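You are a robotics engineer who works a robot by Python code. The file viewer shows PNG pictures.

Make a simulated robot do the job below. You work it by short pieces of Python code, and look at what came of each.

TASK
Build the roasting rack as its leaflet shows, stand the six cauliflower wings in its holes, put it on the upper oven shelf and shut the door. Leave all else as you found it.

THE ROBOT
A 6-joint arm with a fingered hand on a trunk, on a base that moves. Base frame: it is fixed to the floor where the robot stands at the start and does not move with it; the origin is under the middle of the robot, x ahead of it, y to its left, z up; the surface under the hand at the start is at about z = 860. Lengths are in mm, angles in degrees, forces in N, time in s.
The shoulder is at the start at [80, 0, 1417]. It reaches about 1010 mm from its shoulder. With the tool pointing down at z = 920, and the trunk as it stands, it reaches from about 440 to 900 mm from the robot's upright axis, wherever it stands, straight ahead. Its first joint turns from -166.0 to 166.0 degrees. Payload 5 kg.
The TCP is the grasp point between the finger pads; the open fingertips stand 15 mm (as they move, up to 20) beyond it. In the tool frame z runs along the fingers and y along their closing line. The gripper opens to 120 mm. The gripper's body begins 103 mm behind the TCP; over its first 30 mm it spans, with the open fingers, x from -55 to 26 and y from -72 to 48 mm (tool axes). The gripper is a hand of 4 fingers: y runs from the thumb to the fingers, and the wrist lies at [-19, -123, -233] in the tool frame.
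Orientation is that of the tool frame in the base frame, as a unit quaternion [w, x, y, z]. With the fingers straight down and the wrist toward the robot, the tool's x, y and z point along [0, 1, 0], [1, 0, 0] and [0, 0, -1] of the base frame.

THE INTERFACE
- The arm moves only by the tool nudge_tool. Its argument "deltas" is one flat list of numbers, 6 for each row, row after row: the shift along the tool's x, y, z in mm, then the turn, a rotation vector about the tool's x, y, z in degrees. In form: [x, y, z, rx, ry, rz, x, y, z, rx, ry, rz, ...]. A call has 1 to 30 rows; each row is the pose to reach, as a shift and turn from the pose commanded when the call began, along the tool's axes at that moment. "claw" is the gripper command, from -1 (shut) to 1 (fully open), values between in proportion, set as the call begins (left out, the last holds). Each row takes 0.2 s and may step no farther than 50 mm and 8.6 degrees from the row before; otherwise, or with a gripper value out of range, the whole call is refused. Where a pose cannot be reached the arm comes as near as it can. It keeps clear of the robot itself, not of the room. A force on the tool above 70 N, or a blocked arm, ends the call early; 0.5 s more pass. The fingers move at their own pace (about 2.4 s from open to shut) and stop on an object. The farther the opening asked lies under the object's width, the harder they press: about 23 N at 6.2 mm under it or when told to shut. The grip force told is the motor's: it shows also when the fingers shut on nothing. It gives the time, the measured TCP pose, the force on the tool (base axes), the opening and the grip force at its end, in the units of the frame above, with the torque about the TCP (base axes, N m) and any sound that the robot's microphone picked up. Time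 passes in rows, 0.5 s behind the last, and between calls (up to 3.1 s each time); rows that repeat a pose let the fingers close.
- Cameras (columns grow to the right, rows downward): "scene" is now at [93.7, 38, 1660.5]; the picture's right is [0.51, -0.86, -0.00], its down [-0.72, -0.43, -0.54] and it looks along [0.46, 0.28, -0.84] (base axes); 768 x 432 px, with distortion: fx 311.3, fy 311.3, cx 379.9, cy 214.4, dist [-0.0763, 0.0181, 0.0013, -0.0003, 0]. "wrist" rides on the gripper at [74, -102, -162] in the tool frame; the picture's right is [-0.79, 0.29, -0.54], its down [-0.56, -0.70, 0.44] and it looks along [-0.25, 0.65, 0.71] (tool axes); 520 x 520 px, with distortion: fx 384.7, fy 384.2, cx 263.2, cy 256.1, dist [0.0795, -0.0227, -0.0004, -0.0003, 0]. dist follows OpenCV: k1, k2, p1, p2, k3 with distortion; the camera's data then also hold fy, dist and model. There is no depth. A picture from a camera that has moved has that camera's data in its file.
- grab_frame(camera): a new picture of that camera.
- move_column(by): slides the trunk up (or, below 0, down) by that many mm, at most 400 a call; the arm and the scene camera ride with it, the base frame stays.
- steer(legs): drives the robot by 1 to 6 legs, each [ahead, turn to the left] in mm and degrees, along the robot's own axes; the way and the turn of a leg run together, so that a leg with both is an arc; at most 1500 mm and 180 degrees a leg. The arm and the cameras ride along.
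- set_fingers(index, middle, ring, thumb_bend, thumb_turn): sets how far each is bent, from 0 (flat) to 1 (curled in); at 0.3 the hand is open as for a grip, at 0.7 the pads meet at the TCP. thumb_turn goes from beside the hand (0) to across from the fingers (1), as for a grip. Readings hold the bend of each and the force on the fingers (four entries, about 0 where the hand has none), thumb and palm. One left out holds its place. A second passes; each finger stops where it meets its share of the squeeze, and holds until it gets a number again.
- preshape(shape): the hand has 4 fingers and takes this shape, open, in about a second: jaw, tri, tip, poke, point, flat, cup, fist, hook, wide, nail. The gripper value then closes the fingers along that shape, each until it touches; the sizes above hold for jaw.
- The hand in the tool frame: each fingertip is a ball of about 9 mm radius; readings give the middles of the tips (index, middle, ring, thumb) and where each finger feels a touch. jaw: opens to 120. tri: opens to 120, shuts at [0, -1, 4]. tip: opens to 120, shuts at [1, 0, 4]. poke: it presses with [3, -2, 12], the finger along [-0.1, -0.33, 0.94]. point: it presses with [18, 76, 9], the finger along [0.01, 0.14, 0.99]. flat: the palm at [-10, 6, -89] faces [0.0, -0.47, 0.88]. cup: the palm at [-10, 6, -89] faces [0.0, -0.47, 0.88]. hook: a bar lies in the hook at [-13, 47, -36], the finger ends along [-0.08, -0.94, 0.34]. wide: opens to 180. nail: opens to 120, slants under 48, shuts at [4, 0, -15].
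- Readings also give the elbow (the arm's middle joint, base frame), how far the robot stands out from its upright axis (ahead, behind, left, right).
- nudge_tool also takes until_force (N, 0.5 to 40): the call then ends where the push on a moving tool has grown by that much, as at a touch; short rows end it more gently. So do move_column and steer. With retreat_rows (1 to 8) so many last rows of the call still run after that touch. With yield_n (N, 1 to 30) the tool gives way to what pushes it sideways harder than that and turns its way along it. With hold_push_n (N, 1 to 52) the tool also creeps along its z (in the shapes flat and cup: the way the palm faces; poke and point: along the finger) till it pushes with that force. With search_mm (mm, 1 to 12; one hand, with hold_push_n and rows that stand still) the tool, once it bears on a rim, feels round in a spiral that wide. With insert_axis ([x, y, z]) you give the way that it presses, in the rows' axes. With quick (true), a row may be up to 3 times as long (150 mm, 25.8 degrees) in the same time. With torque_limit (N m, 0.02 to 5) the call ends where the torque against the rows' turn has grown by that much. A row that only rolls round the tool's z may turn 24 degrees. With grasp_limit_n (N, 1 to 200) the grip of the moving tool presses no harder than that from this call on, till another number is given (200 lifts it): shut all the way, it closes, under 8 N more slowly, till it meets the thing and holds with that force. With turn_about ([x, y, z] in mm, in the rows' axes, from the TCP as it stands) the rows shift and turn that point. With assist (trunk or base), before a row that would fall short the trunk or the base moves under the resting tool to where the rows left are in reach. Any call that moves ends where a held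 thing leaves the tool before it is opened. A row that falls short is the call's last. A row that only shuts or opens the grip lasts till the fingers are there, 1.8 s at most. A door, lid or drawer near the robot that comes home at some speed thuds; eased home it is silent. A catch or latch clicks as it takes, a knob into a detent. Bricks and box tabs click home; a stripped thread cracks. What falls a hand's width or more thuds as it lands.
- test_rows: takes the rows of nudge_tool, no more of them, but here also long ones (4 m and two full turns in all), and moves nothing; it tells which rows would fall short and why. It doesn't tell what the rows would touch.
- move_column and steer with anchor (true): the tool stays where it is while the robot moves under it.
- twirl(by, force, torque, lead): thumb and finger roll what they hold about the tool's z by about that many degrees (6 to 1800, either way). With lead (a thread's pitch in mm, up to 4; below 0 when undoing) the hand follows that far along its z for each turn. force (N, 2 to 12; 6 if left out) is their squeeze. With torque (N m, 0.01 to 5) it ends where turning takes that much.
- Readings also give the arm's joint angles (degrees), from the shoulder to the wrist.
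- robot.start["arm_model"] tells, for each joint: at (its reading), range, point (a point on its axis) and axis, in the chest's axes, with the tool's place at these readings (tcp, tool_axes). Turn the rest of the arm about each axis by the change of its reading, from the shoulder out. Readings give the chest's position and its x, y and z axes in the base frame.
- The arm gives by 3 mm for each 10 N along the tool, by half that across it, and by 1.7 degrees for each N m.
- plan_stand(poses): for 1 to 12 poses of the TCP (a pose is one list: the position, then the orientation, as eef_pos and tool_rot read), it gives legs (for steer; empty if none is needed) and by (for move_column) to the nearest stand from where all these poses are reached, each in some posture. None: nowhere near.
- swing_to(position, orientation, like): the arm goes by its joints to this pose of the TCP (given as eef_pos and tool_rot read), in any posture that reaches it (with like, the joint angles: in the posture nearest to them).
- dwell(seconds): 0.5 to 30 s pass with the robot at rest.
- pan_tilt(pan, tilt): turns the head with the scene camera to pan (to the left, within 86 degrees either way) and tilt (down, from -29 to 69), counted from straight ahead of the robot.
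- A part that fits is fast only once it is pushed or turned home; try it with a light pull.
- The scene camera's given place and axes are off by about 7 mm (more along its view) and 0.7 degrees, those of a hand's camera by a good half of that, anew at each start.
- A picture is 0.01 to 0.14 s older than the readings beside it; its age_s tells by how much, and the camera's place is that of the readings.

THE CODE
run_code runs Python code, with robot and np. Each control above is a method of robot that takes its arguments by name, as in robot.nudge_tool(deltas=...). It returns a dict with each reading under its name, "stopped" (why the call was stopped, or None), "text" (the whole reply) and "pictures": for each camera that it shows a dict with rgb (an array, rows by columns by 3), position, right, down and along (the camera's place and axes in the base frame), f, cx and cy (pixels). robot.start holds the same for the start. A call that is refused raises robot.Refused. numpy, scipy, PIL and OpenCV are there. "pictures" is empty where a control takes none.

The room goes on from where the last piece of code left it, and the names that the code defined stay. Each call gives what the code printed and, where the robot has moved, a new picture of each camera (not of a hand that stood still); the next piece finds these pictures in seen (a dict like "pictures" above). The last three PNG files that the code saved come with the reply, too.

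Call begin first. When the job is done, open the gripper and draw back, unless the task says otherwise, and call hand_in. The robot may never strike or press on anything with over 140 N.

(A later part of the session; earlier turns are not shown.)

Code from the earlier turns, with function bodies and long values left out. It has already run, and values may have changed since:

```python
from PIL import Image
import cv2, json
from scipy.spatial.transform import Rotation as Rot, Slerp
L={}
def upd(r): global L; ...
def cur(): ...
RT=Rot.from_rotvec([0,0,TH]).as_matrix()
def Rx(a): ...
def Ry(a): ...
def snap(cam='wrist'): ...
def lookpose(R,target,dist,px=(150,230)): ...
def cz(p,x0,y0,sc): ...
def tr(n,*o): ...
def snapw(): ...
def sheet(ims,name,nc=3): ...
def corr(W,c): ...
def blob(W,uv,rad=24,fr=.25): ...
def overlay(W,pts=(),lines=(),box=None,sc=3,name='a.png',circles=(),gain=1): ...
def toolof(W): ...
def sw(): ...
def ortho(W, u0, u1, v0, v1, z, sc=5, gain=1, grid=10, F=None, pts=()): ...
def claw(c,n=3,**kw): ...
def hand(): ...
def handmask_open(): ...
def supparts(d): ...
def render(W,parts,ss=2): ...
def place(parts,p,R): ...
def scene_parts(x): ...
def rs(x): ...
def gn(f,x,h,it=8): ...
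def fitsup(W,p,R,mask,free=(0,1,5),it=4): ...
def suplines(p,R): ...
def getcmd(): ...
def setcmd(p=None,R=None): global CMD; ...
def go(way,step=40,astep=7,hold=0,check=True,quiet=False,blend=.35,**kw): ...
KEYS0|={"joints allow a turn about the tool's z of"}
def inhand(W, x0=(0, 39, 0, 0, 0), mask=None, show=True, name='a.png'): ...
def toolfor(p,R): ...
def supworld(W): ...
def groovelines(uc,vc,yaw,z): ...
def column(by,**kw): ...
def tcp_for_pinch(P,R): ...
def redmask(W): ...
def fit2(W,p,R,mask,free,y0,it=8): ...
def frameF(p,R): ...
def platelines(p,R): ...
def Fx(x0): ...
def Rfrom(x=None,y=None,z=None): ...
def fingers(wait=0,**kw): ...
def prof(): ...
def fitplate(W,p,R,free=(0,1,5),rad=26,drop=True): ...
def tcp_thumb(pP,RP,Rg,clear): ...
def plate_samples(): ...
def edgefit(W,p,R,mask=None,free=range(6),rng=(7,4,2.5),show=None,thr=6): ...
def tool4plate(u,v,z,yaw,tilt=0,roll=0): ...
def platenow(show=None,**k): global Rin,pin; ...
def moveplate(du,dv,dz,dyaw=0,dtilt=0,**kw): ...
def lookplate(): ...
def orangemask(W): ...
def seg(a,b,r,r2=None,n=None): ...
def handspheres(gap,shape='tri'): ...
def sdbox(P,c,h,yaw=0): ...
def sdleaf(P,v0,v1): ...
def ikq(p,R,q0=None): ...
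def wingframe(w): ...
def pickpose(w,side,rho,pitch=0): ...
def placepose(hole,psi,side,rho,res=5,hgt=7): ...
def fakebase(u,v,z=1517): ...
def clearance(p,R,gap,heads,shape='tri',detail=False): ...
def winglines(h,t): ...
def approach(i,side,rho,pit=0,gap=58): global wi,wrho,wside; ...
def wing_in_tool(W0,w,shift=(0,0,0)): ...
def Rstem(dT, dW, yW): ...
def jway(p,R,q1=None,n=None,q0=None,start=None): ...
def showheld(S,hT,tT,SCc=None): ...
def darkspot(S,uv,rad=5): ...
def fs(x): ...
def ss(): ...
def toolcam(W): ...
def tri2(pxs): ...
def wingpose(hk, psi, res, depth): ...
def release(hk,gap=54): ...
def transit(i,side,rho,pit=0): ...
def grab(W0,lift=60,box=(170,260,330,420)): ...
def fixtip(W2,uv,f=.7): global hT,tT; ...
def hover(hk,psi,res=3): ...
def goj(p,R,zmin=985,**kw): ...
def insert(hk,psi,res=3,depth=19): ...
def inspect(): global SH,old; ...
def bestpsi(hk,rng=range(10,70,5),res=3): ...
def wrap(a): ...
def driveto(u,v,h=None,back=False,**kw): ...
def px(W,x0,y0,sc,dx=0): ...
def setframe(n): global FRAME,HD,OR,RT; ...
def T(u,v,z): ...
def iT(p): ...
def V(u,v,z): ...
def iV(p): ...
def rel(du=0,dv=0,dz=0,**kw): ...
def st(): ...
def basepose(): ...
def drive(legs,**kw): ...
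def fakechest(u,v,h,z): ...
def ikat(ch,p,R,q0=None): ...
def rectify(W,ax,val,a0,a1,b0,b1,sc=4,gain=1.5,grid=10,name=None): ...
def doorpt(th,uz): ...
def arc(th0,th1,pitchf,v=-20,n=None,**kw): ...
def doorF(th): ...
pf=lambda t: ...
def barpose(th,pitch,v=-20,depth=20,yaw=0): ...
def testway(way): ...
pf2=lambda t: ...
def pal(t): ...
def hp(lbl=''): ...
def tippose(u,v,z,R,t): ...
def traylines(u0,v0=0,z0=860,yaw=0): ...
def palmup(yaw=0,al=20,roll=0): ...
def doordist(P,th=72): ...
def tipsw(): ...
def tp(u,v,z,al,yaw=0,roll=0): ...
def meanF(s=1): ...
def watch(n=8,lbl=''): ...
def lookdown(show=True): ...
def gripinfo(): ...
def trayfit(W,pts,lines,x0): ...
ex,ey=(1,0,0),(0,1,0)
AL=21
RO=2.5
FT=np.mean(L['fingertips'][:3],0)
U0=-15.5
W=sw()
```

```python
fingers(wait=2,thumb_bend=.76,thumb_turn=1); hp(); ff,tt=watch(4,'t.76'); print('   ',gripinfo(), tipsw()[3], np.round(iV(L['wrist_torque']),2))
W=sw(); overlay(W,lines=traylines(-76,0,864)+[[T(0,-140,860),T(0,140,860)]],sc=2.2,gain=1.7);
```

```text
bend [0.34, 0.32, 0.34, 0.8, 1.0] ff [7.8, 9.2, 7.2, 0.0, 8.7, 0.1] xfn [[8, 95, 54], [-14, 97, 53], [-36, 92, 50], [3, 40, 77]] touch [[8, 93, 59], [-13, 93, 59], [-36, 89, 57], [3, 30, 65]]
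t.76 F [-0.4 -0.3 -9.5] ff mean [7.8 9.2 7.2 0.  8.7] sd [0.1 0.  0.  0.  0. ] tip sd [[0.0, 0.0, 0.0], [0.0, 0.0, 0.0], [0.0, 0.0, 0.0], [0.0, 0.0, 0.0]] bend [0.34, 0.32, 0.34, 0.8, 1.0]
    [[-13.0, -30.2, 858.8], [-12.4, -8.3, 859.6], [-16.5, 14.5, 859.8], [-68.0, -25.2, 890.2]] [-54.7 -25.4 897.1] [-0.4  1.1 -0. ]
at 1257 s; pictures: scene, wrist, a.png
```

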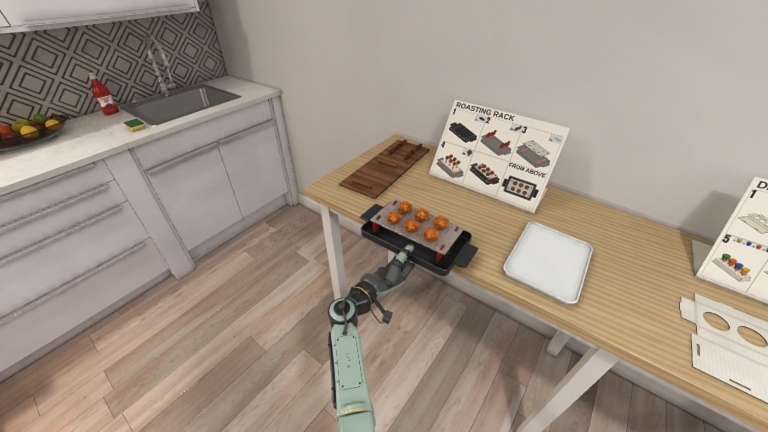

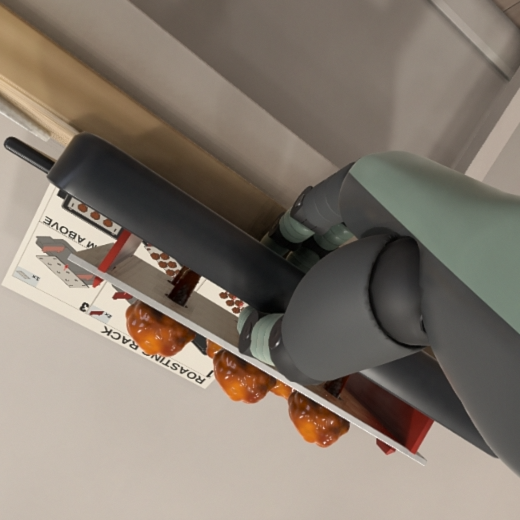

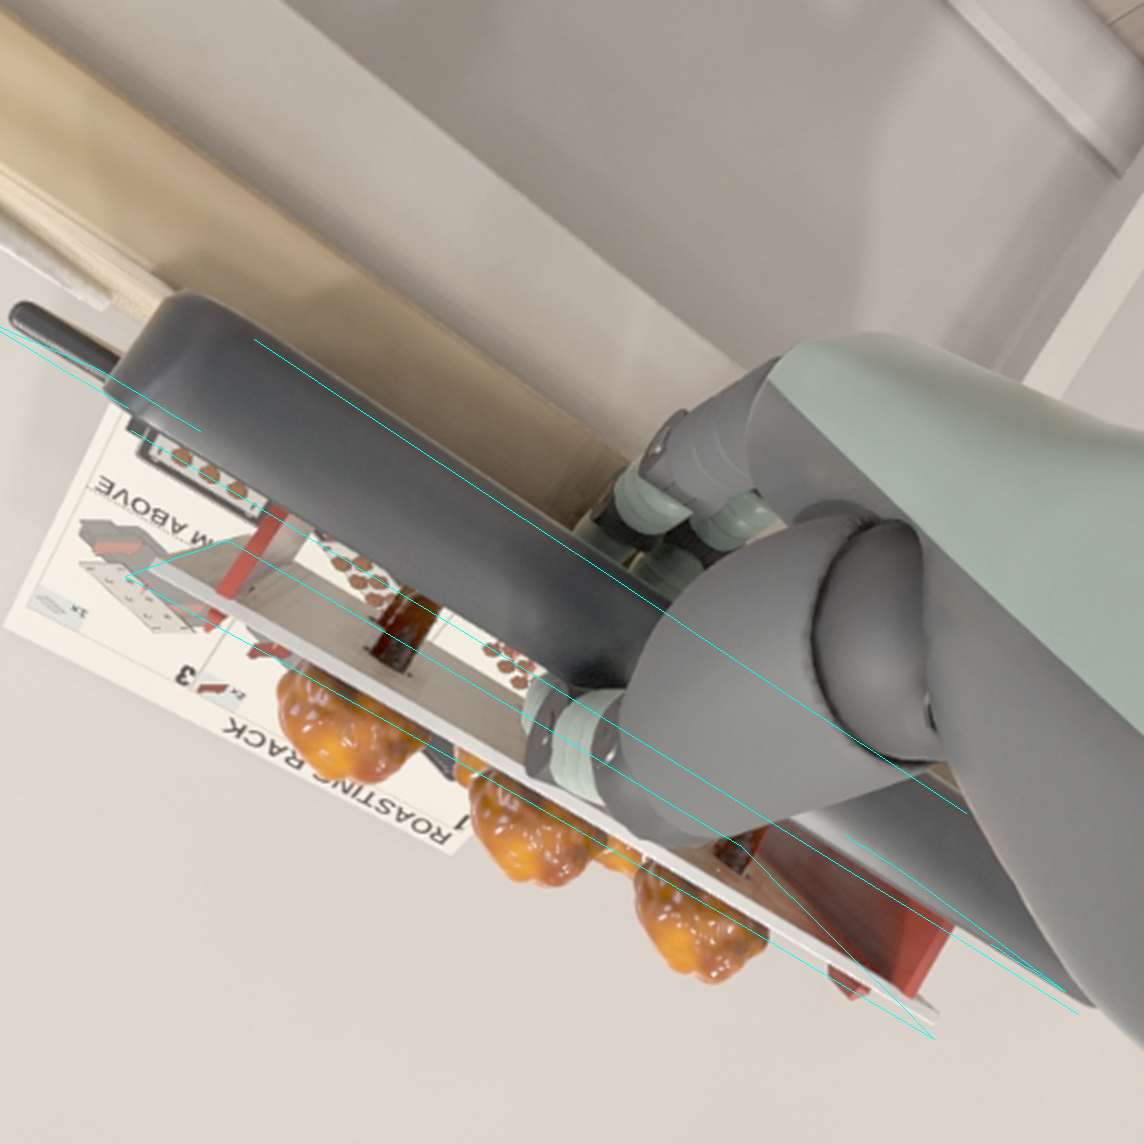

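```python
for u,z,al in ((U0-1,872,21),(U0-2,877,20),(U0-2,883,19),(U0-2,888,19)):
    go([tp(u,-9,z,al,roll=RO)],step=1.2,astep=.5,quiet=True,blend=0); ff,tt=watch(2,z); g=gripinfo(); print('   ',g,np.round(iV(L['wrist_torque']),2), np.round(pal(L['fingertips'])[3]))
    AL=al
    if L['stopped'] or None in g: break
W=sw(); Wg0=W
a=overlay(W,box=(0,110,170,300),sc=5,gain=1.7,name=None); b=overlay(W,box=(340,330,510,520),sc=5,gain=1.7,name=None)
Image.fromarray(np.hstack([a,b])).save('a.png')
```

```text
872 F [ -0.   -0.1 -16.6] ff mean [ 8.9 10.3  7.8  0.1 10.1] sd [0.  0.  0.1 0.  0. ] tip sd [[0.0, 0.0, 0.0], [0.0, 0.0, 0.0], [0.0, 0.0, 0.0], [0.0, 0.0, 0.0]] bend [0.33, 0.32, 0.34, 0.8, 1.0]
    [[-12.7, -28.0, 862.9], [-12.0, -5.6, 863.5], [-16.7, 15.7, 863.3], [-67.1, -23.5, 895.4]] [-0.4  1.3 -0. ] [ 3. 40. 77.]
877 F [ -0.1   0.1 -17.4] ff mean [ 9.3 10.6  8.   0.  10.6] sd [0. 0. 0. 0. 0.] tip sd [[0.0, 0.0, 0.0], [0.0, 0.0, 0.0], [0.0, 0.0, 0.0], [0.0, 0.0, 0.0]] bend [0.33, 0.32, 0.34, 0.8, 1.0]
    [[-13.4, -28.8, 867.1], [-13.2, -6.8, 866.9], [-18.4, 15.0, 867.6], [-69.3, -24.3, 898.9]] [-0.5  1.3  0. ] [ 3. 40. 78.]
883 F [ -0.   -0.  -17.5] ff mean [ 9.2 10.5  8.   0.  10.3] sd [0.1 0.  0.  0.  0. ] tip sd [[0.0, 0.0, 0.0], [0.0, 0.0, 0.0], [0.0, 0.0, 0.0], [0.0, 0.0, 0.0]] bend [0.33, 0.32, 0.34, 0.8, 1.0]
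    [[-13.6, -28.2, 877.5], [-12.0, -6.3, 878.0], [-17.3, 15.4, 879.3], [-69.4, -24.2, 906.9]] [-0.4  1.4  0. ] [ 3. 40. 78.]
888 F [  0.4   0.1 -17.3] ff mean [ 9.2 10.4  8.   0.  10.4] sd [0.  0.  0.1 0.  0. ] tip sd [[0.0, 0.0, 0.0], [0.0, 0.0, 0.0], [0.0, 0.0, 0.0], [0.0, 0.0, 0.0]] bend [0.33, 0.32, 0.34, 0.8, 1.0]
    [[-14.0, -31.9, 887.6], [-13.5, -10.0, 887.6], [-18.6, 12.3, 887.9], [-71.0, -27.6, 916.6]] [-0.5  1.4  0. ] [ 3. 40. 78.]
at 1268 s; pictures: scene, wrist, a.png
```

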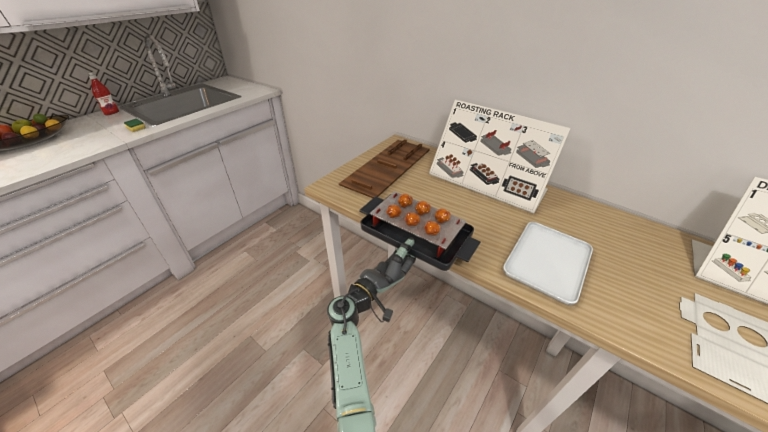

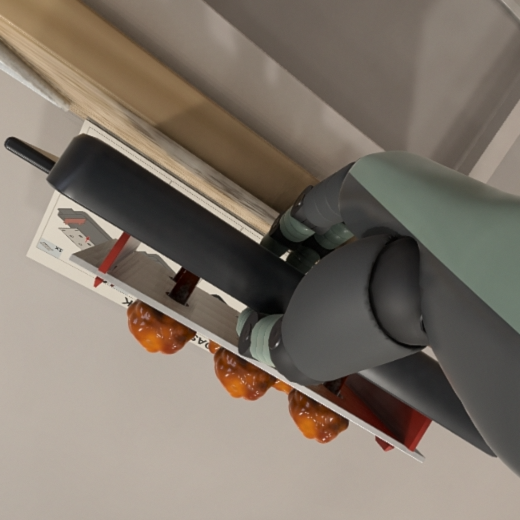

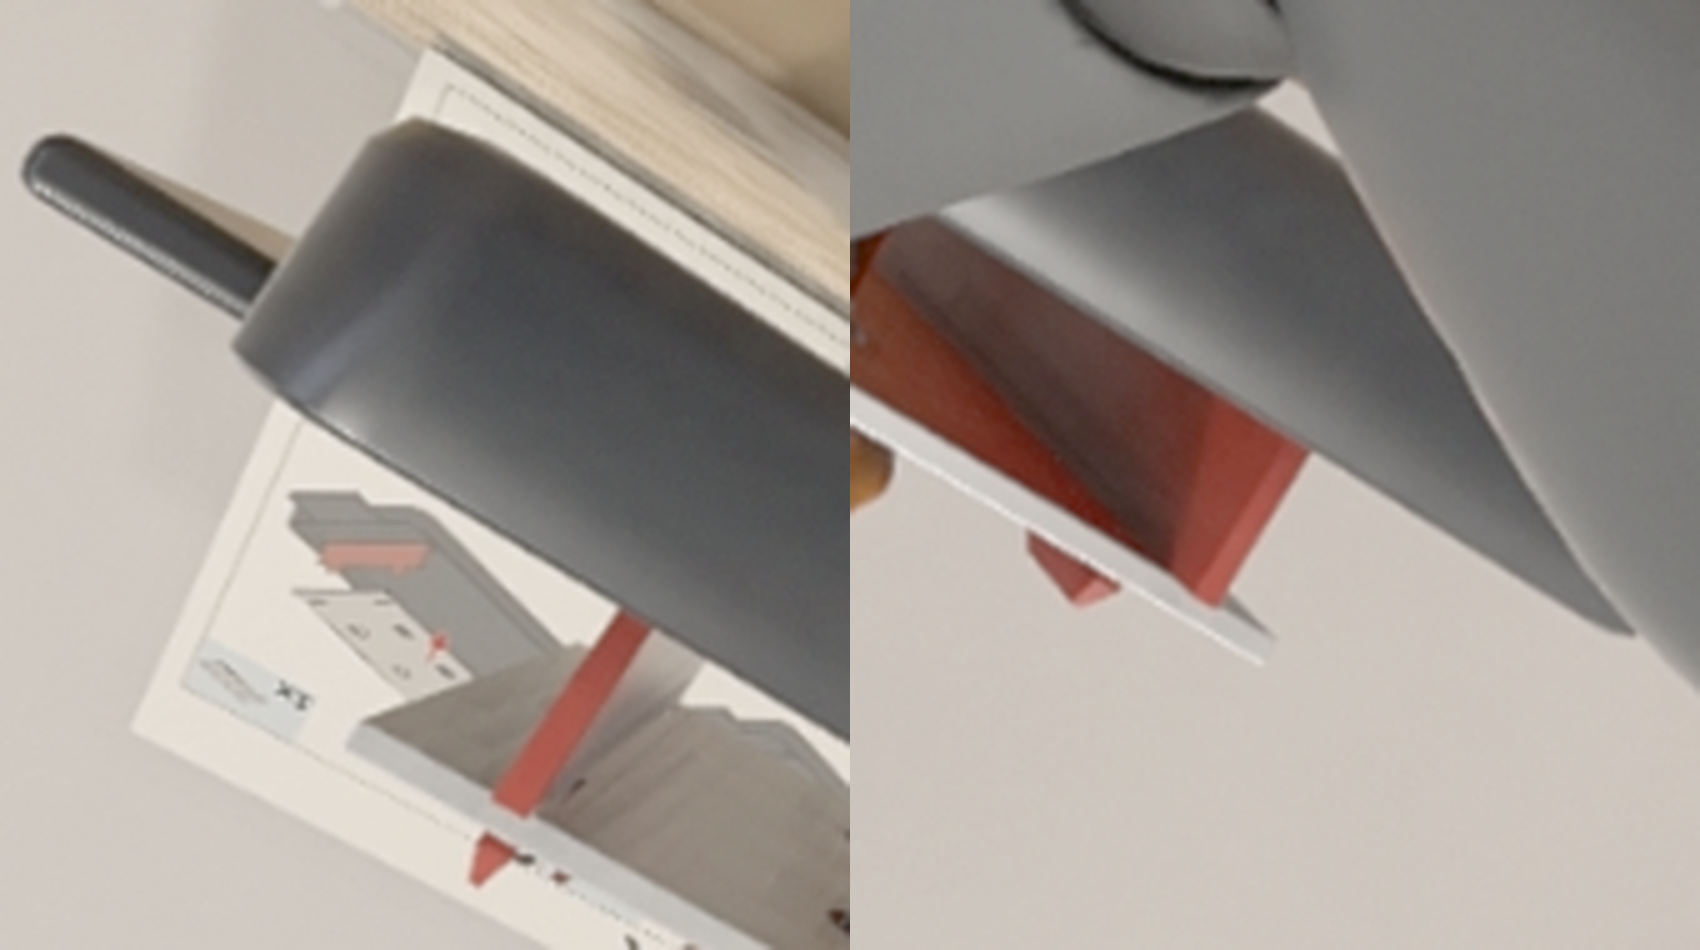

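```python
pts=[((27.5,-125,55.4),(72,254.4)),((27.5,-125,58.4),(69.4,259)),((27.5,125,55.4),(425.4,458.2)),((27.5,125,58.4),(422.6,463)),((159.5,-125,55.4),(116.6,239))]
lines=[(((0,0,28.5),ey),(120,229),1),(((0,0,28.5),ey),(450,431.4),1)]
pT,RTr=trayfit(Wg0,pts,lines,[-75,0,887,0,0,0])
TRp,TRR=Wg0['tR'].T@(pT-Wg0['tp']),Wg0['tR'].T@RTr
print(TRp); print('tips in tray frame',np.round((np.array(L['fingertips'])-TRp)@TRR,1),'touch',np.round((np.array(L['touch'])-TRp)@TRR,1))
def gripdiff(W,W0=None,show=None):
    W0=W0 or Wg0; out=[]
    g0=cv2.cvtColor(W0['rgb'],cv2.COLOR_RGB2LAB)[...,1].astype(np.float32);g1=cv2.cvtColor(W['rgb'],cv2.COLOR_RGB2LAB)[...,1].astype(np.float32)
    for (x0,y0,x1,y1) in ((92,228,135,292),(370,405,435,455),(125,295,195,356)):
        t=g0[y0:y1,x0:x1];s=g1[y0-20:y1+20,x0-20:x1+20];r=cv2.matchTemplate(s,t,cv2.TM_CCOEFF_NORMED);r=cv2.resize(r,None,fx=5,fy=5,interpolation=cv2.INTER_CUBIC)
        _,m,_,l=cv2.minMaxLoc(r);out.append((round((l[0]-2)/5-20,1),round((l[1]-2)/5-20,1),round(m,2)))
    print('shift px',out,'ff',L['finger forces'][:5]);return out
# jerks: 10 mm rows (about 0.5 m/s^2 and more)
for d in ((1,0,0),(0,1,0),(0,0,1)):
    p,R=getcmd();e=V(*d)
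    go([(p+e*8,R),(p-e*8,R),(p+e*8,R),(p,R)],step=17,hold=2,quiet=True,blend=0); gripdiff(sw())
```

```text
[-67.6  -1.6 886.7   0.4  -1.7   1.3] [ 0.3 -0.1 -0.4  0.2 -0.3  0.5  0.1 -0.3  0.1 -0.   0.   0.2]
[-22.7  24.6 -34.8]
tips in tray frame [[ 54.4 -32.2  -7.3]
 [ 56.1  -9.9  -8.5]
 [ 51.5  12.   -7.1]
 [ 11.3 -27.7  36.3]] touch [[ 54.6 -32.2  -1.6]
 [ 55.6 -10.4  -1.7]
 [ 51.1  12.   -1.3]
 [ -1.4 -26.5  29.2]]
shift px [(-0.2, 0.2, 1.0), (-0.2, 0.0, 1.0), (-0.2, -0.2, 1.0)] ff [9.0, 10.5, 8.3, 0.0, 10.2]
shift px [(0.0, -0.6, 1.0), (-0.8, 0.4, 1.0), (-0.4, -0.6, 1.0)] ff [8.4, 10.4, 8.9, 0.1, 10.3]
shift px [(0.4, 0.6, 1.0), (0.6, -0.6, 1.0), (0.4, 0.0, 1.0)] ff [9.2, 10.1, 8.2, 0.0, 10.3]
at 1273 s; pictures: scene, wrist
```

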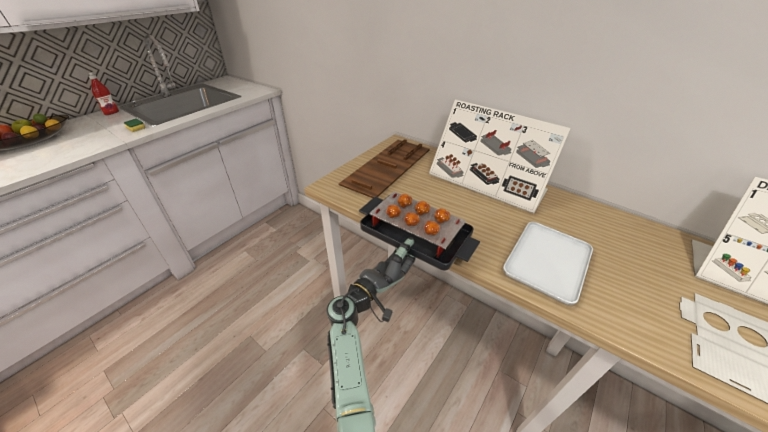

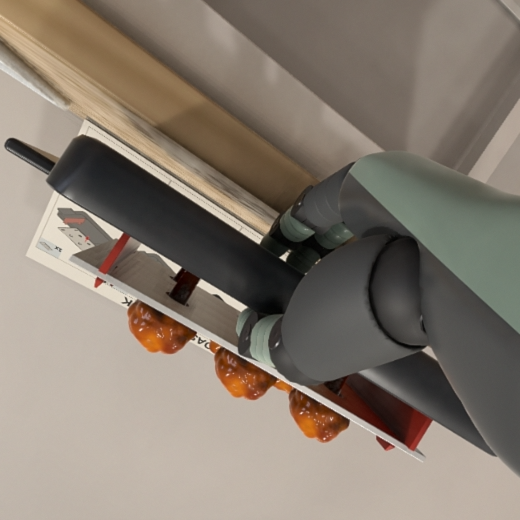

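```python
TRp=TRp-4.5*TRR[:,0]
def traynow():
    p,R=cur();return np.r_[iT(p+R@TRp),Rot.from_matrix(RT.T@R@TRR).as_euler('xyz',degrees=True)]
def traymove(target,step=12,astep=1.,it=1,**kw):
    # target: u,v,z of the near wall's foot, roll,pitch,yaw; None keeps; corrects for the arm's sag by feedback
    for k in range(it):
        now=traynow();tg=np.array([n if t is None else t for n,t in zip(now,target)],float)
        Rt=RT@Rot.from_euler('xyz',tg[3:],degrees=True).as_matrix()@TRR.T;pt=T(*tg[:3])-Rt@TRp
        p,R=cur();pc,Rc=getcmd();dR=Rt@R.T
        r=go([(pc+(pt-p),dR@Rc)],step=step,astep=astep,hold=1,quiet=True,blend=0,**kw);target=tg
        if r['stopped']: break
    print('tray',np.round(traynow(),1),'F',iV(L['ft_force']),'ff',L['finger forces'][:5],'q',np.round(L['joint angles']).astype(int).tolist(),r['stopped'] or '',{k:v for k,v in L.items() if k not in KEYS0 and k!='touch'} or '')
print(traynow())
traymove((-72,0,930,0,-1,0),step=8)
traymove((-200,50,940,0,-1,0),step=12)
gripdiff(sw())
column(70); gripdiff(sw()); print(traynow(),L['stands out'])
```

```text
[-73.6   0.1 887.7   0.3  -1.8   1.4]
tray [-72.5   0.6 929.2   0.1  -1.   -0. ] F [ -0.1  -0.6 -16.7] ff [9.4, 10.2, 8.1, 0.0, 10.2] q [-11, 17, 0, 84, -87, -50, -98]  
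tray [-200.3   49.4  940.4   -0.4   -1.1    0.1] F [ -0.1   0.3 -17.2] ff [9.3, 10.3, 8.4, 0.0, 10.5] q [-26, 13, 0, 92, -88, -65, -102]  
shift px [(0.4, 0.6, 1.0), (0.8, -0.4, 0.99), (0.4, 0.2, 1.0)] ff [9.3, 10.3, 8.4, 0.0, 10.5]
chest z 1326.2 None
shift px [(0.4, 0.6, 1.0), (0.6, -0.4, 1.0), (0.4, 0.0, 1.0)] ff [9.1, 10.1, 8.4, 0.0, 10.3]
[-199.4   49.7 1011.    -0.4   -1.1    0.1] [759.0, 296.0, 338.0, 338.0]
at 1281 s; pictures: scene, wrist
```

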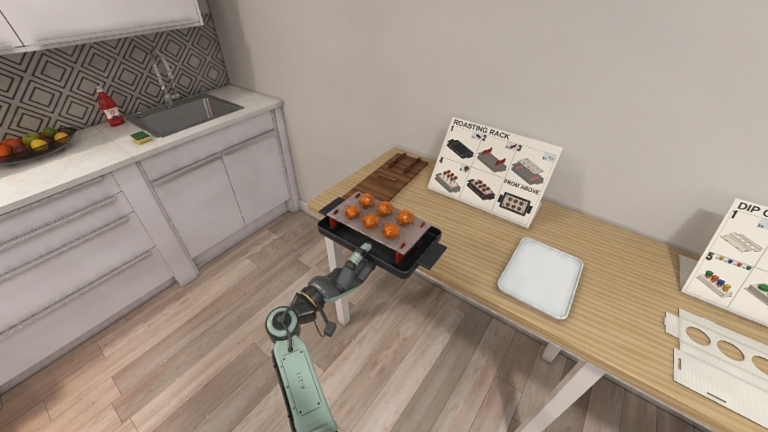

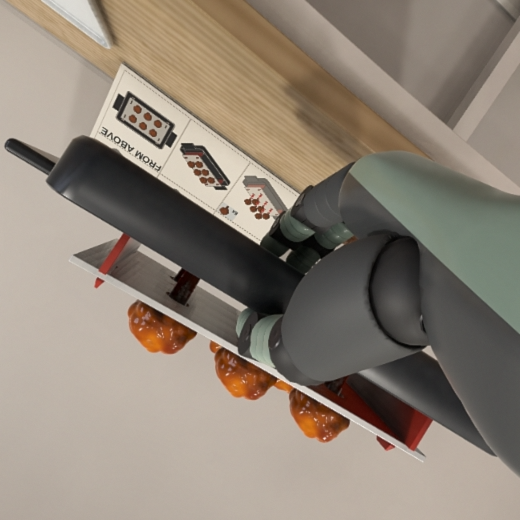

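```python
setframe('table'); print(basepose())
t0=L['t']; drive([[0,8]],until_force=15); print(L['t']-t0); o=gripdiff(sw())
if not L['stopped'] and max(abs(v) for a in o for v in a[:2])<2:
    t0=L['t']; drive([[0,float(wrap(90-basepose()[1]))]],until_force=15); print(L['t']-t0); o=gripdiff(sw())
print(traynow())
```

```text
(array([-383.2,  -88.5]), 36.099999999999994)
base uv [-384.1  -87.6] head 44.0 None {'touch': [[7.8, 60.8, 7.7], [-14.3, 63.4, 7.1], [-35.8, 59.7, 3.5], [3.0, 2.0, -16.3]]}
2.2000000000000455
shift px [(0.4, 0.6, 1.0), (0.4, -0.4, 1.0), (0.4, 0.0, 1.0)] ff [9.0, 10.2, 8.6, 0.0, 10.5]
base uv [-380.1  -88.1] head 90.1 None {'touch': [[8.6, 61.4, 7.1], [-13.7, 62.7, 6.9], [-35.7, 60.6, 3.8], [4.0, 1.6, -15.3]]}
7.2999999999999545
shift px [(0.4, 0.8, 0.99), (0.6, -0.2, 0.98), (0.6, 0.0, 0.98)] ff [9.4, 10.3, 8.2, 0.0, 10.6]
[-440.4  602.9 1010.3   -0.4   -1.1   52.7]
at 1290 s; pictures: scene, wrist
```

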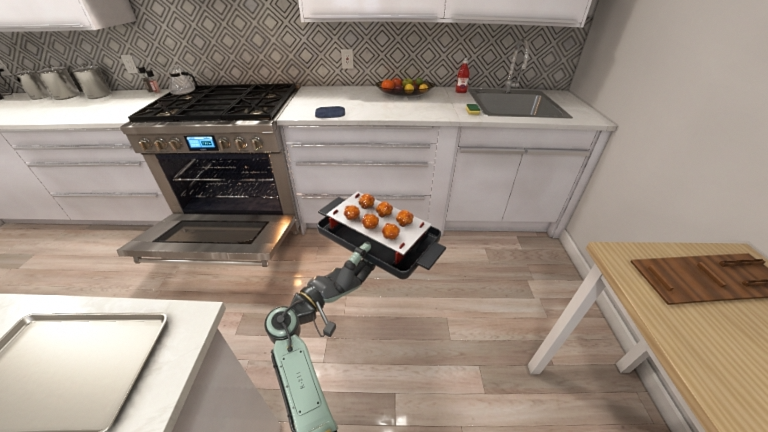

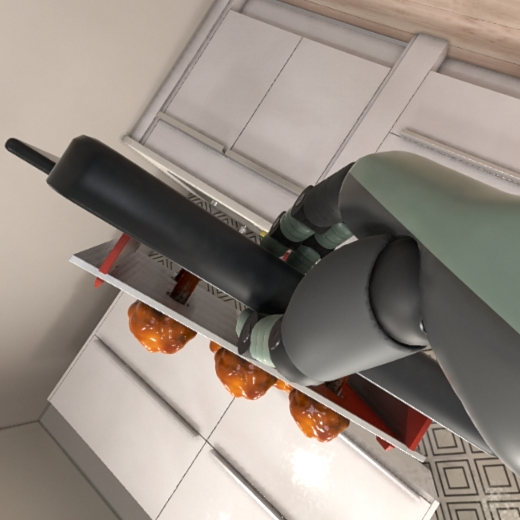

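```python
def ok(o,lim=2.5): return (not L['stopped']) and max(abs(v) for a in o for v in a[:2])<lim
def drive(legs,**kw):
    r=upd(robot.steer(legs=legs,**kw));setcmd();b,h=basepose();print('t',L['t'],'base uv',b,'head',round(h,1),r['stopped'],{k:v for k,v in L.items() if k not in KEYS0 and k!='touch'} or '')
for d in (200,660):
    drive([[d,0]],until_force=15); o=gripdiff(sw())
    if not ok(o): break
print(traynow())
S=ss()
setframe('oven')
def doorlines(th):
    f=lambda a,v,z:T(doorpt(th,(a,z))[0],v,doorpt(th,(a,z))[1])
    return [[f(45,-450,200),f(45,-450,712),f(45,450,712),f(45,450,200)],[f(0,-450,712),f(0,450,712)],[f(-62,-400,654),f(-62,400,654)]]
overlay(S,lines=doorlines(72),sc=2); setframe('table')
```

```text
t 1300.8 base uv [-382.1  110. ] head 89.8 None 
shift px [(0.4, 1.4, 0.99), (1.4, -0.4, 0.98), (1.2, 0.4, 0.97)] ff [9.1, 10.3, 8.7, 0.1, 10.7]
t 1337.4 base uv [-376.8  765.8] head 89.9 None 
shift px [(0.4, 0.8, 0.99), (1.4, 0.4, 0.98), (0.8, 0.6, 0.97)] ff [9.1, 10.6, 9.1, 0.1, 11.0]
[-437.6 1464.3 1006.1   -0.4   -1.    52.4]
at 1338 s; pictures: scene, wrist, a.png
```

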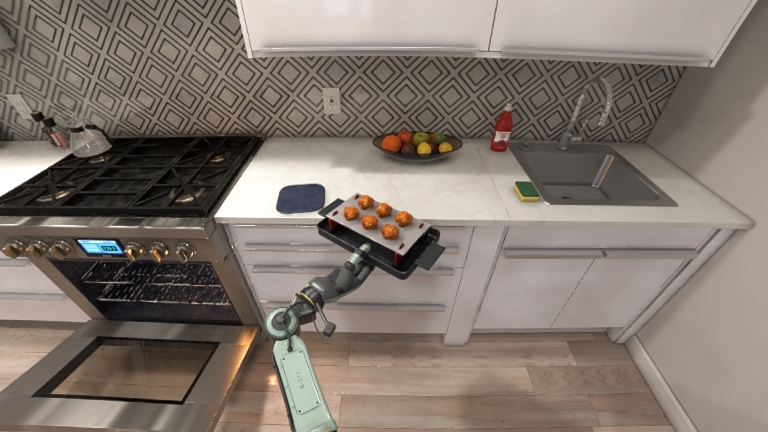

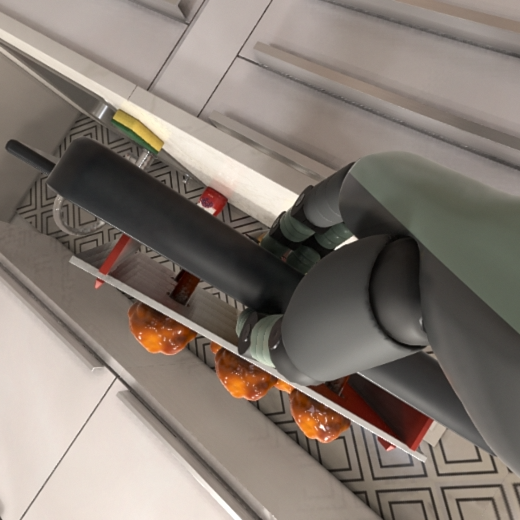

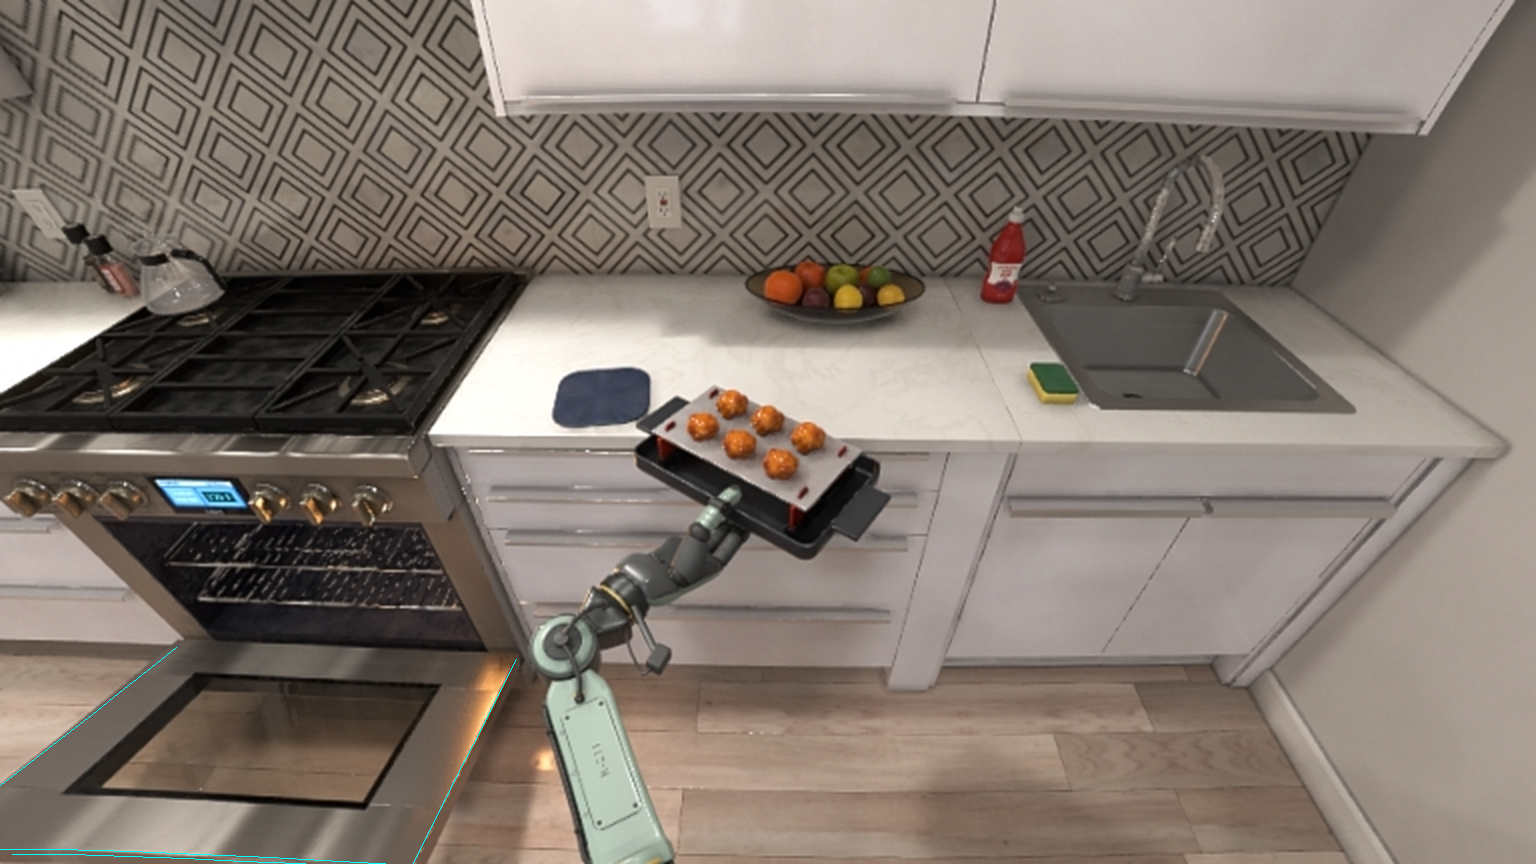

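```python
setframe('oven'); b,h=basepose(); tgt=np.array([-778,-598.]); d=tgt-b; a=np.degrees(np.arctan2(d[1],d[0])); print(b,h,a,np.linalg.norm(d))
drive([[0,float(wrap(a-h))]],until_force=15); o=gripdiff(sw())
if ok(o,3):
    b,h=basepose(); D=float((tgt-b)@[np.cos(np.radians(h)),np.sin(np.radians(h))])
    drive([[D,0]],until_force=15); o=gripdiff(sw())
if ok(o,3.5):
    drive([[0,float(wrap(37.5-basepose()[1]))]],until_force=15); o=gripdiff(sw())
print(traynow())
```

```text
[ -912.9 -1061. ] 1.25 73.75047925067598 482.2631811291038
t 1348.8 base uv [ -908.7 -1055.7] head 73.4 None 
shift px [(0.4, 1.6, 0.98), (2.4, 0.2, 0.93), (0.6, 0.6, 0.98)] ff [8.8, 10.4, 9.0, 0.0, 10.7]
t 1375.1 base uv [-777.5 -601.5] head 73.6 None 
shift px [(0.6, 1.8, 0.99), (2.8, 0.2, 0.92), (1.2, 0.6, 0.97)] ff [9.0, 10.5, 8.9, 0.1, 10.8]
t 1387.4 base uv [-777.1 -599.3] head 37.9 None 
shift px [(0.6, 2.4, 0.97), (3.6, -0.4, 0.96), (2.2, 0.8, 0.86)] ff [9.5, 10.4, 8.1, 0.0, 10.8]
[-263.8 -128.7 1001.6   -0.5   -1.     0.3]
at 1388 s; pictures: scene, wrist
```

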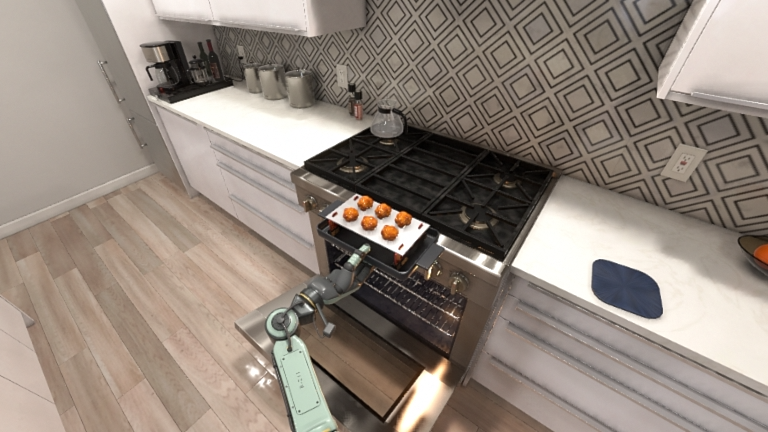

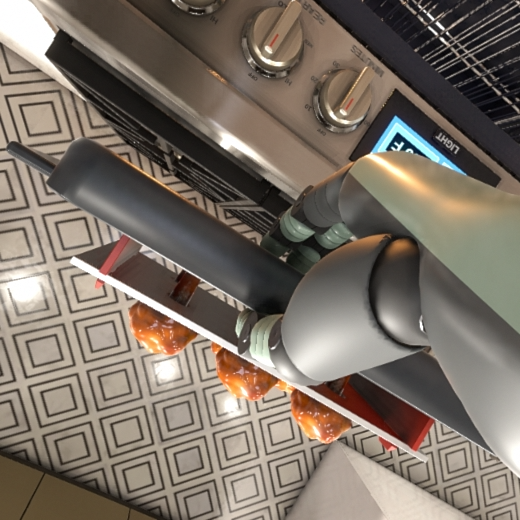

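```python
traymove((-290,-125,None,0,-1,0),step=8)
column(-250,until_force=12); o=gripdiff(sw())
Wo1=sw()
if ok(o,5):
    column(-190,until_force=12); o=gripdiff(sw())
print(traynow()); Wo2=sw()
shelf=[[T(70,-340,497),T(70,340,497)],[T(230,-340,497),T(230,340,497)],[T(45,-355,257),T(45,-355,668),T(45,355,668)]]
overlay(Wo2,lines=shelf,sc=2.2,gain=1.7);
```

```text
tray [-290.  -124.1 1000.9    0.    -1.2    0. ] F [ -0.8   0.6 -18.3] ff [8.8, 10.5, 8.6, 0.1, 10.8] q [-30, 13, 0, 90, -90, -68, -100]  
chest z 1080.8 None
shift px [(0.6, 1.8, 0.97), (3.4, 0.4, 0.96), (2.2, 0.4, 0.89)] ff [9.1, 10.5, 8.8, 0.0, 10.7]
chest z 889.6 None
shift px [(0.6, 2.6, 0.89), (5.2, 1.6, 0.53), (1.8, 1.4, 0.89)] ff [8.8, 10.4, 8.8, 0.0, 10.6]
[-289.8 -125.4  560.5   -0.1   -1.2    0.1]
at 1419 s; pictures: scene, wrist, a.png
```

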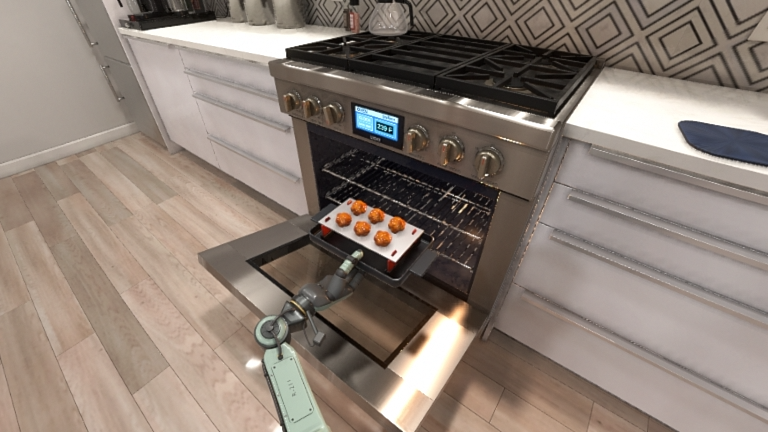

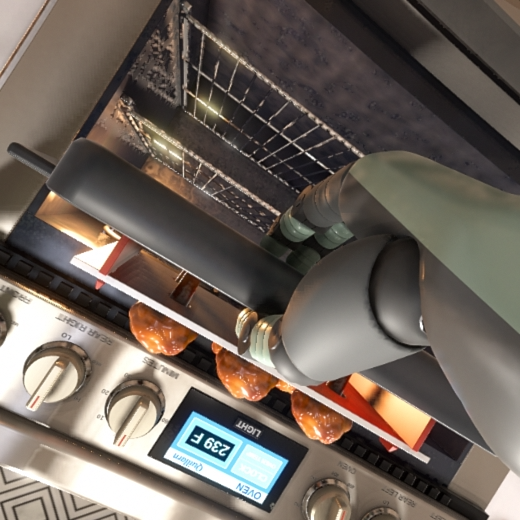

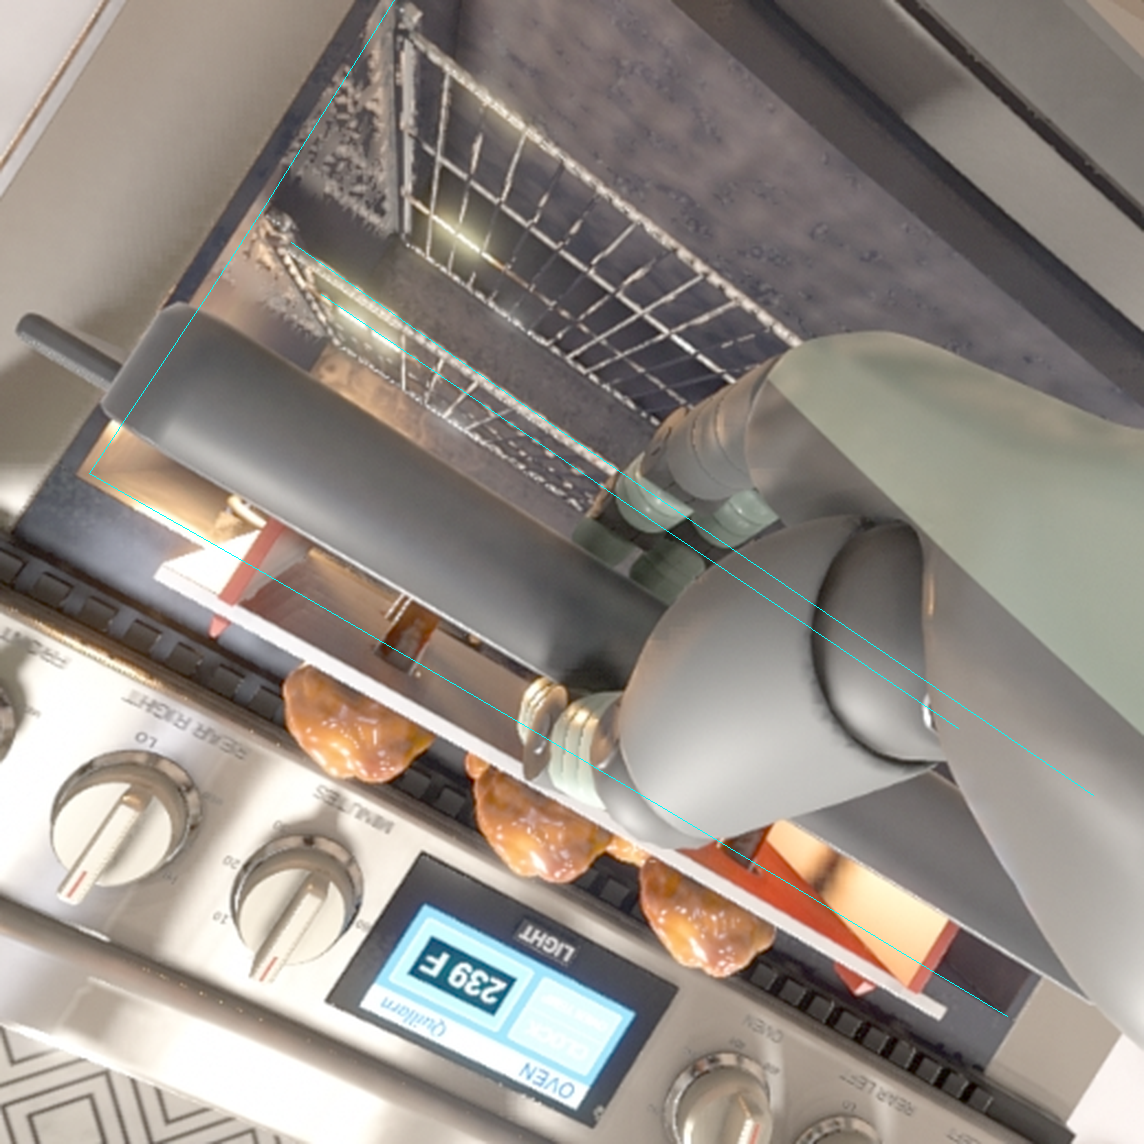

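```python
column(-40,until_force=10)
traymove((-200,-105,522,0,-1,0),step=10,until_force=6)
Wo3=sw()
traymove((-90,-105,522,0,-1,0),step=8,until_force=5)
Wo4=sw(); gripdiff(Wo4)
print([iT(W['position']) for W in (Wo1,Wo2,Wo3,Wo4)])
ims=[rectify(W,'u',70,-120,-360,460,540,sc=4,grid=10,gain=1.5) for W in (Wo1,Wo2,Wo3,Wo4)]
Image.fromarray(np.vstack(ims)).save('a.png')
```

```text
chest z 850.2 None
tray [-200.8 -104.6  522.    -0.1   -0.6    0.2] F [ -0.2  -0.1 -18.1] ff [8.7, 10.6, 9.0, 0.0, 10.8] q [-21, 21, 0, 78, -90, -60, -96]  
tray [ -89.5 -104.9  522.8    0.1   -1.3   -0.2] F [  0.2  -0.3 -17.1] ff [8.9, 10.4, 8.7, 0.1, 10.6] q [-12, 32, 0, 60, -95, -52, -86]  
shift px [(0.4, 1.6, 0.82), (4.6, 0.6, 0.95), (2.4, 2.0, 0.75)] ff [8.9, 10.4, 8.7, 0.1, 10.6]
[array([-474.8, -214. ,  752.5]), array([-475.9, -214.1,  562.8]), array([-384.8, -194. ,  526.7]), array([-274.8, -193.8,  524.4])]
at 1432 s; pictures: scene, wrist, a.png
```

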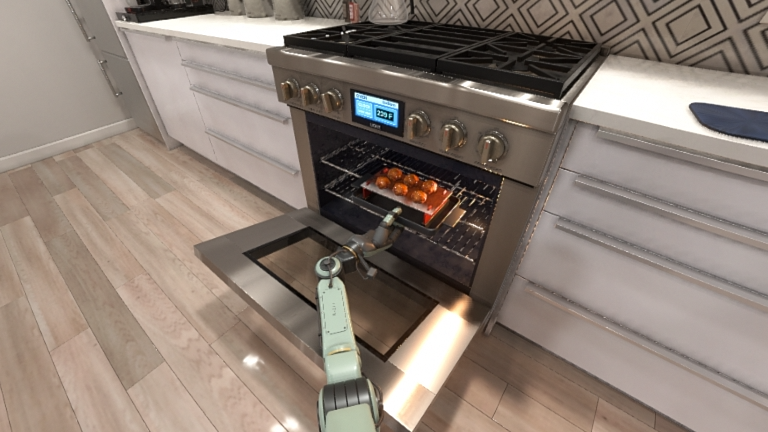

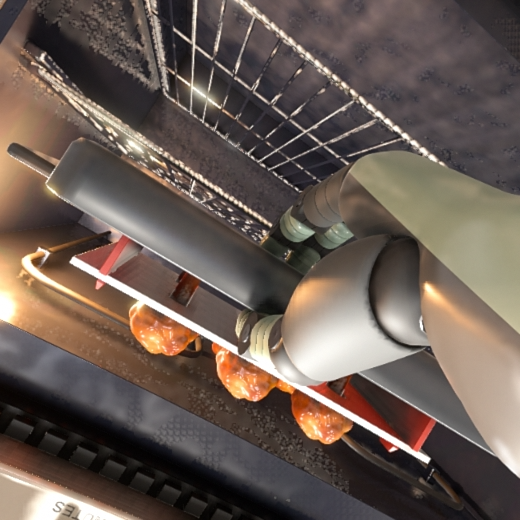

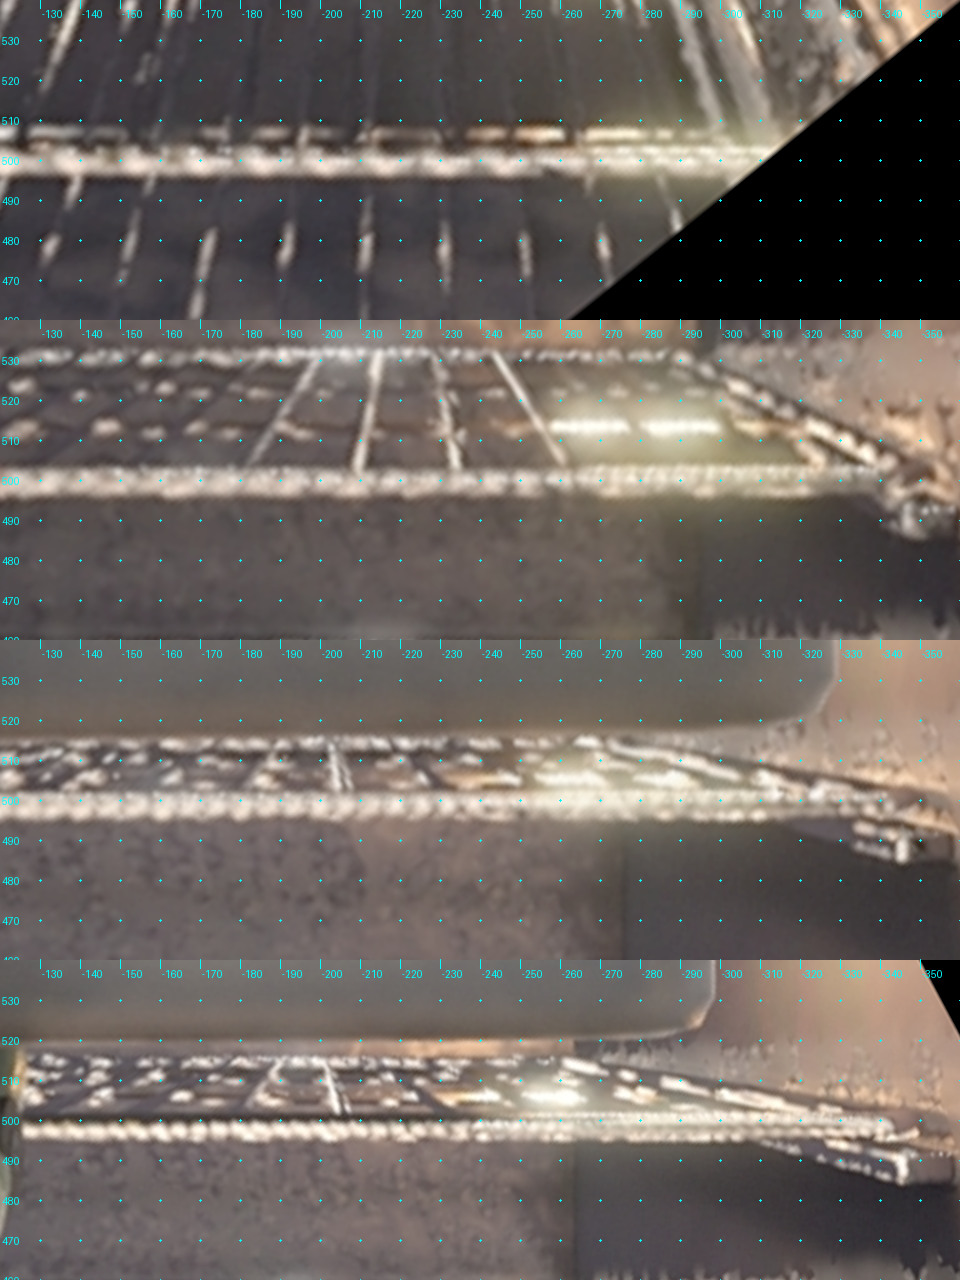

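```python
traymove((-30,-105,516,0,-.7,0),step=6,until_force=4)
traymove((-9,-105,513,0,-.5,0),step=2.5,until_force=3)
print(tipsw())
F0=meanF(1)[0]; print(F0)
if not L['stopped']:
    for k in range(9):
        rel(0,0,-1.7,quiet=True,blend=0); F,Tq=meanF(.6); print(np.round(traynow(),1),F,np.round(Tq,2),L['finger forces'][:5])
        if F[2]-F0[2]>1.2 or abs(F[0])>2: break
W=sw(); overlay(W,lines=shelf[:1],box=(0,40,340,380),sc=3.2,gain=1.5);
```

```text
tray [ -29.6 -104.9  515.     0.2   -0.9   -0.2] F [ -0.3  -0.4 -17.4] ff [8.9, 10.6, 8.8, 0.0, 10.7] q [-8, 41, 0, 43, -102, -49, -76]  
tray [  -9.6 -104.   513.6    0.    -0.4    0.2] F [  0.6  -0.3 -17.2] ff [8.8, 10.5, 8.7, 0.1, 10.8] q [-7, 45, 0, 35, -105, -48, -71]  
[[  49.5 -136.   506.6]
 [  51.1 -113.7  505.5]
 [  46.5  -91.7  506.4]
 [   6.1 -131.7  550. ]]
[  0.1  -0.3 -17.5]
[  -8.5 -105.5  512.1    0.1   -0.4    0. ] [ -0.2   0.2 -17.3] [-0.4  1.4  0. ] [8.9, 10.4, 8.8, 0.0, 10.8]
[  -9.3 -103.7  508.9    0.    -0.4   -0.1] [ -0.    0.2 -17.3] [-0.5  1.3 -0. ] [8.8, 10.4, 8.9, 0.0, 10.8]
[  -8.8 -105.1  508.     0.    -0.4   -0.1] [ -0.2  -0.2 -17.1] [-0.4  1.3 -0. ] [8.9, 10.6, 8.8, 0.0, 10.9]
[  -9.6 -105.1  506.7    0.2   -0.4   -0.1] [  0.    0.  -17.8] [-0.4  1.4  0. ] [8.7, 10.5, 8.8, 0.0, 10.8]
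[  -9.2 -105.1  505.8    0.2   -0.4   -0.1] [ -0.2  -0.2 -17.4] [-0.4  1.4  0. ] [9.0, 10.4, 8.4, 0.0, 10.5]
[  -8.4 -105.   504.4    0.    -0.5    0.2] [  0.   -0.1 -16.5] [-0.3  1.3  0. ] [9.4, 9.5, 7.1, 0.0, 9.5]
[  -8.1 -105.3  503.5    0.    -0.6    0.2] [ -0.1   0.4 -15. ] [-0.3  1.2 -0. ] [8.7, 8.9, 7.0, 0.0, 9.8]
at 1448 s; pictures: scene, wrist, a.png
```

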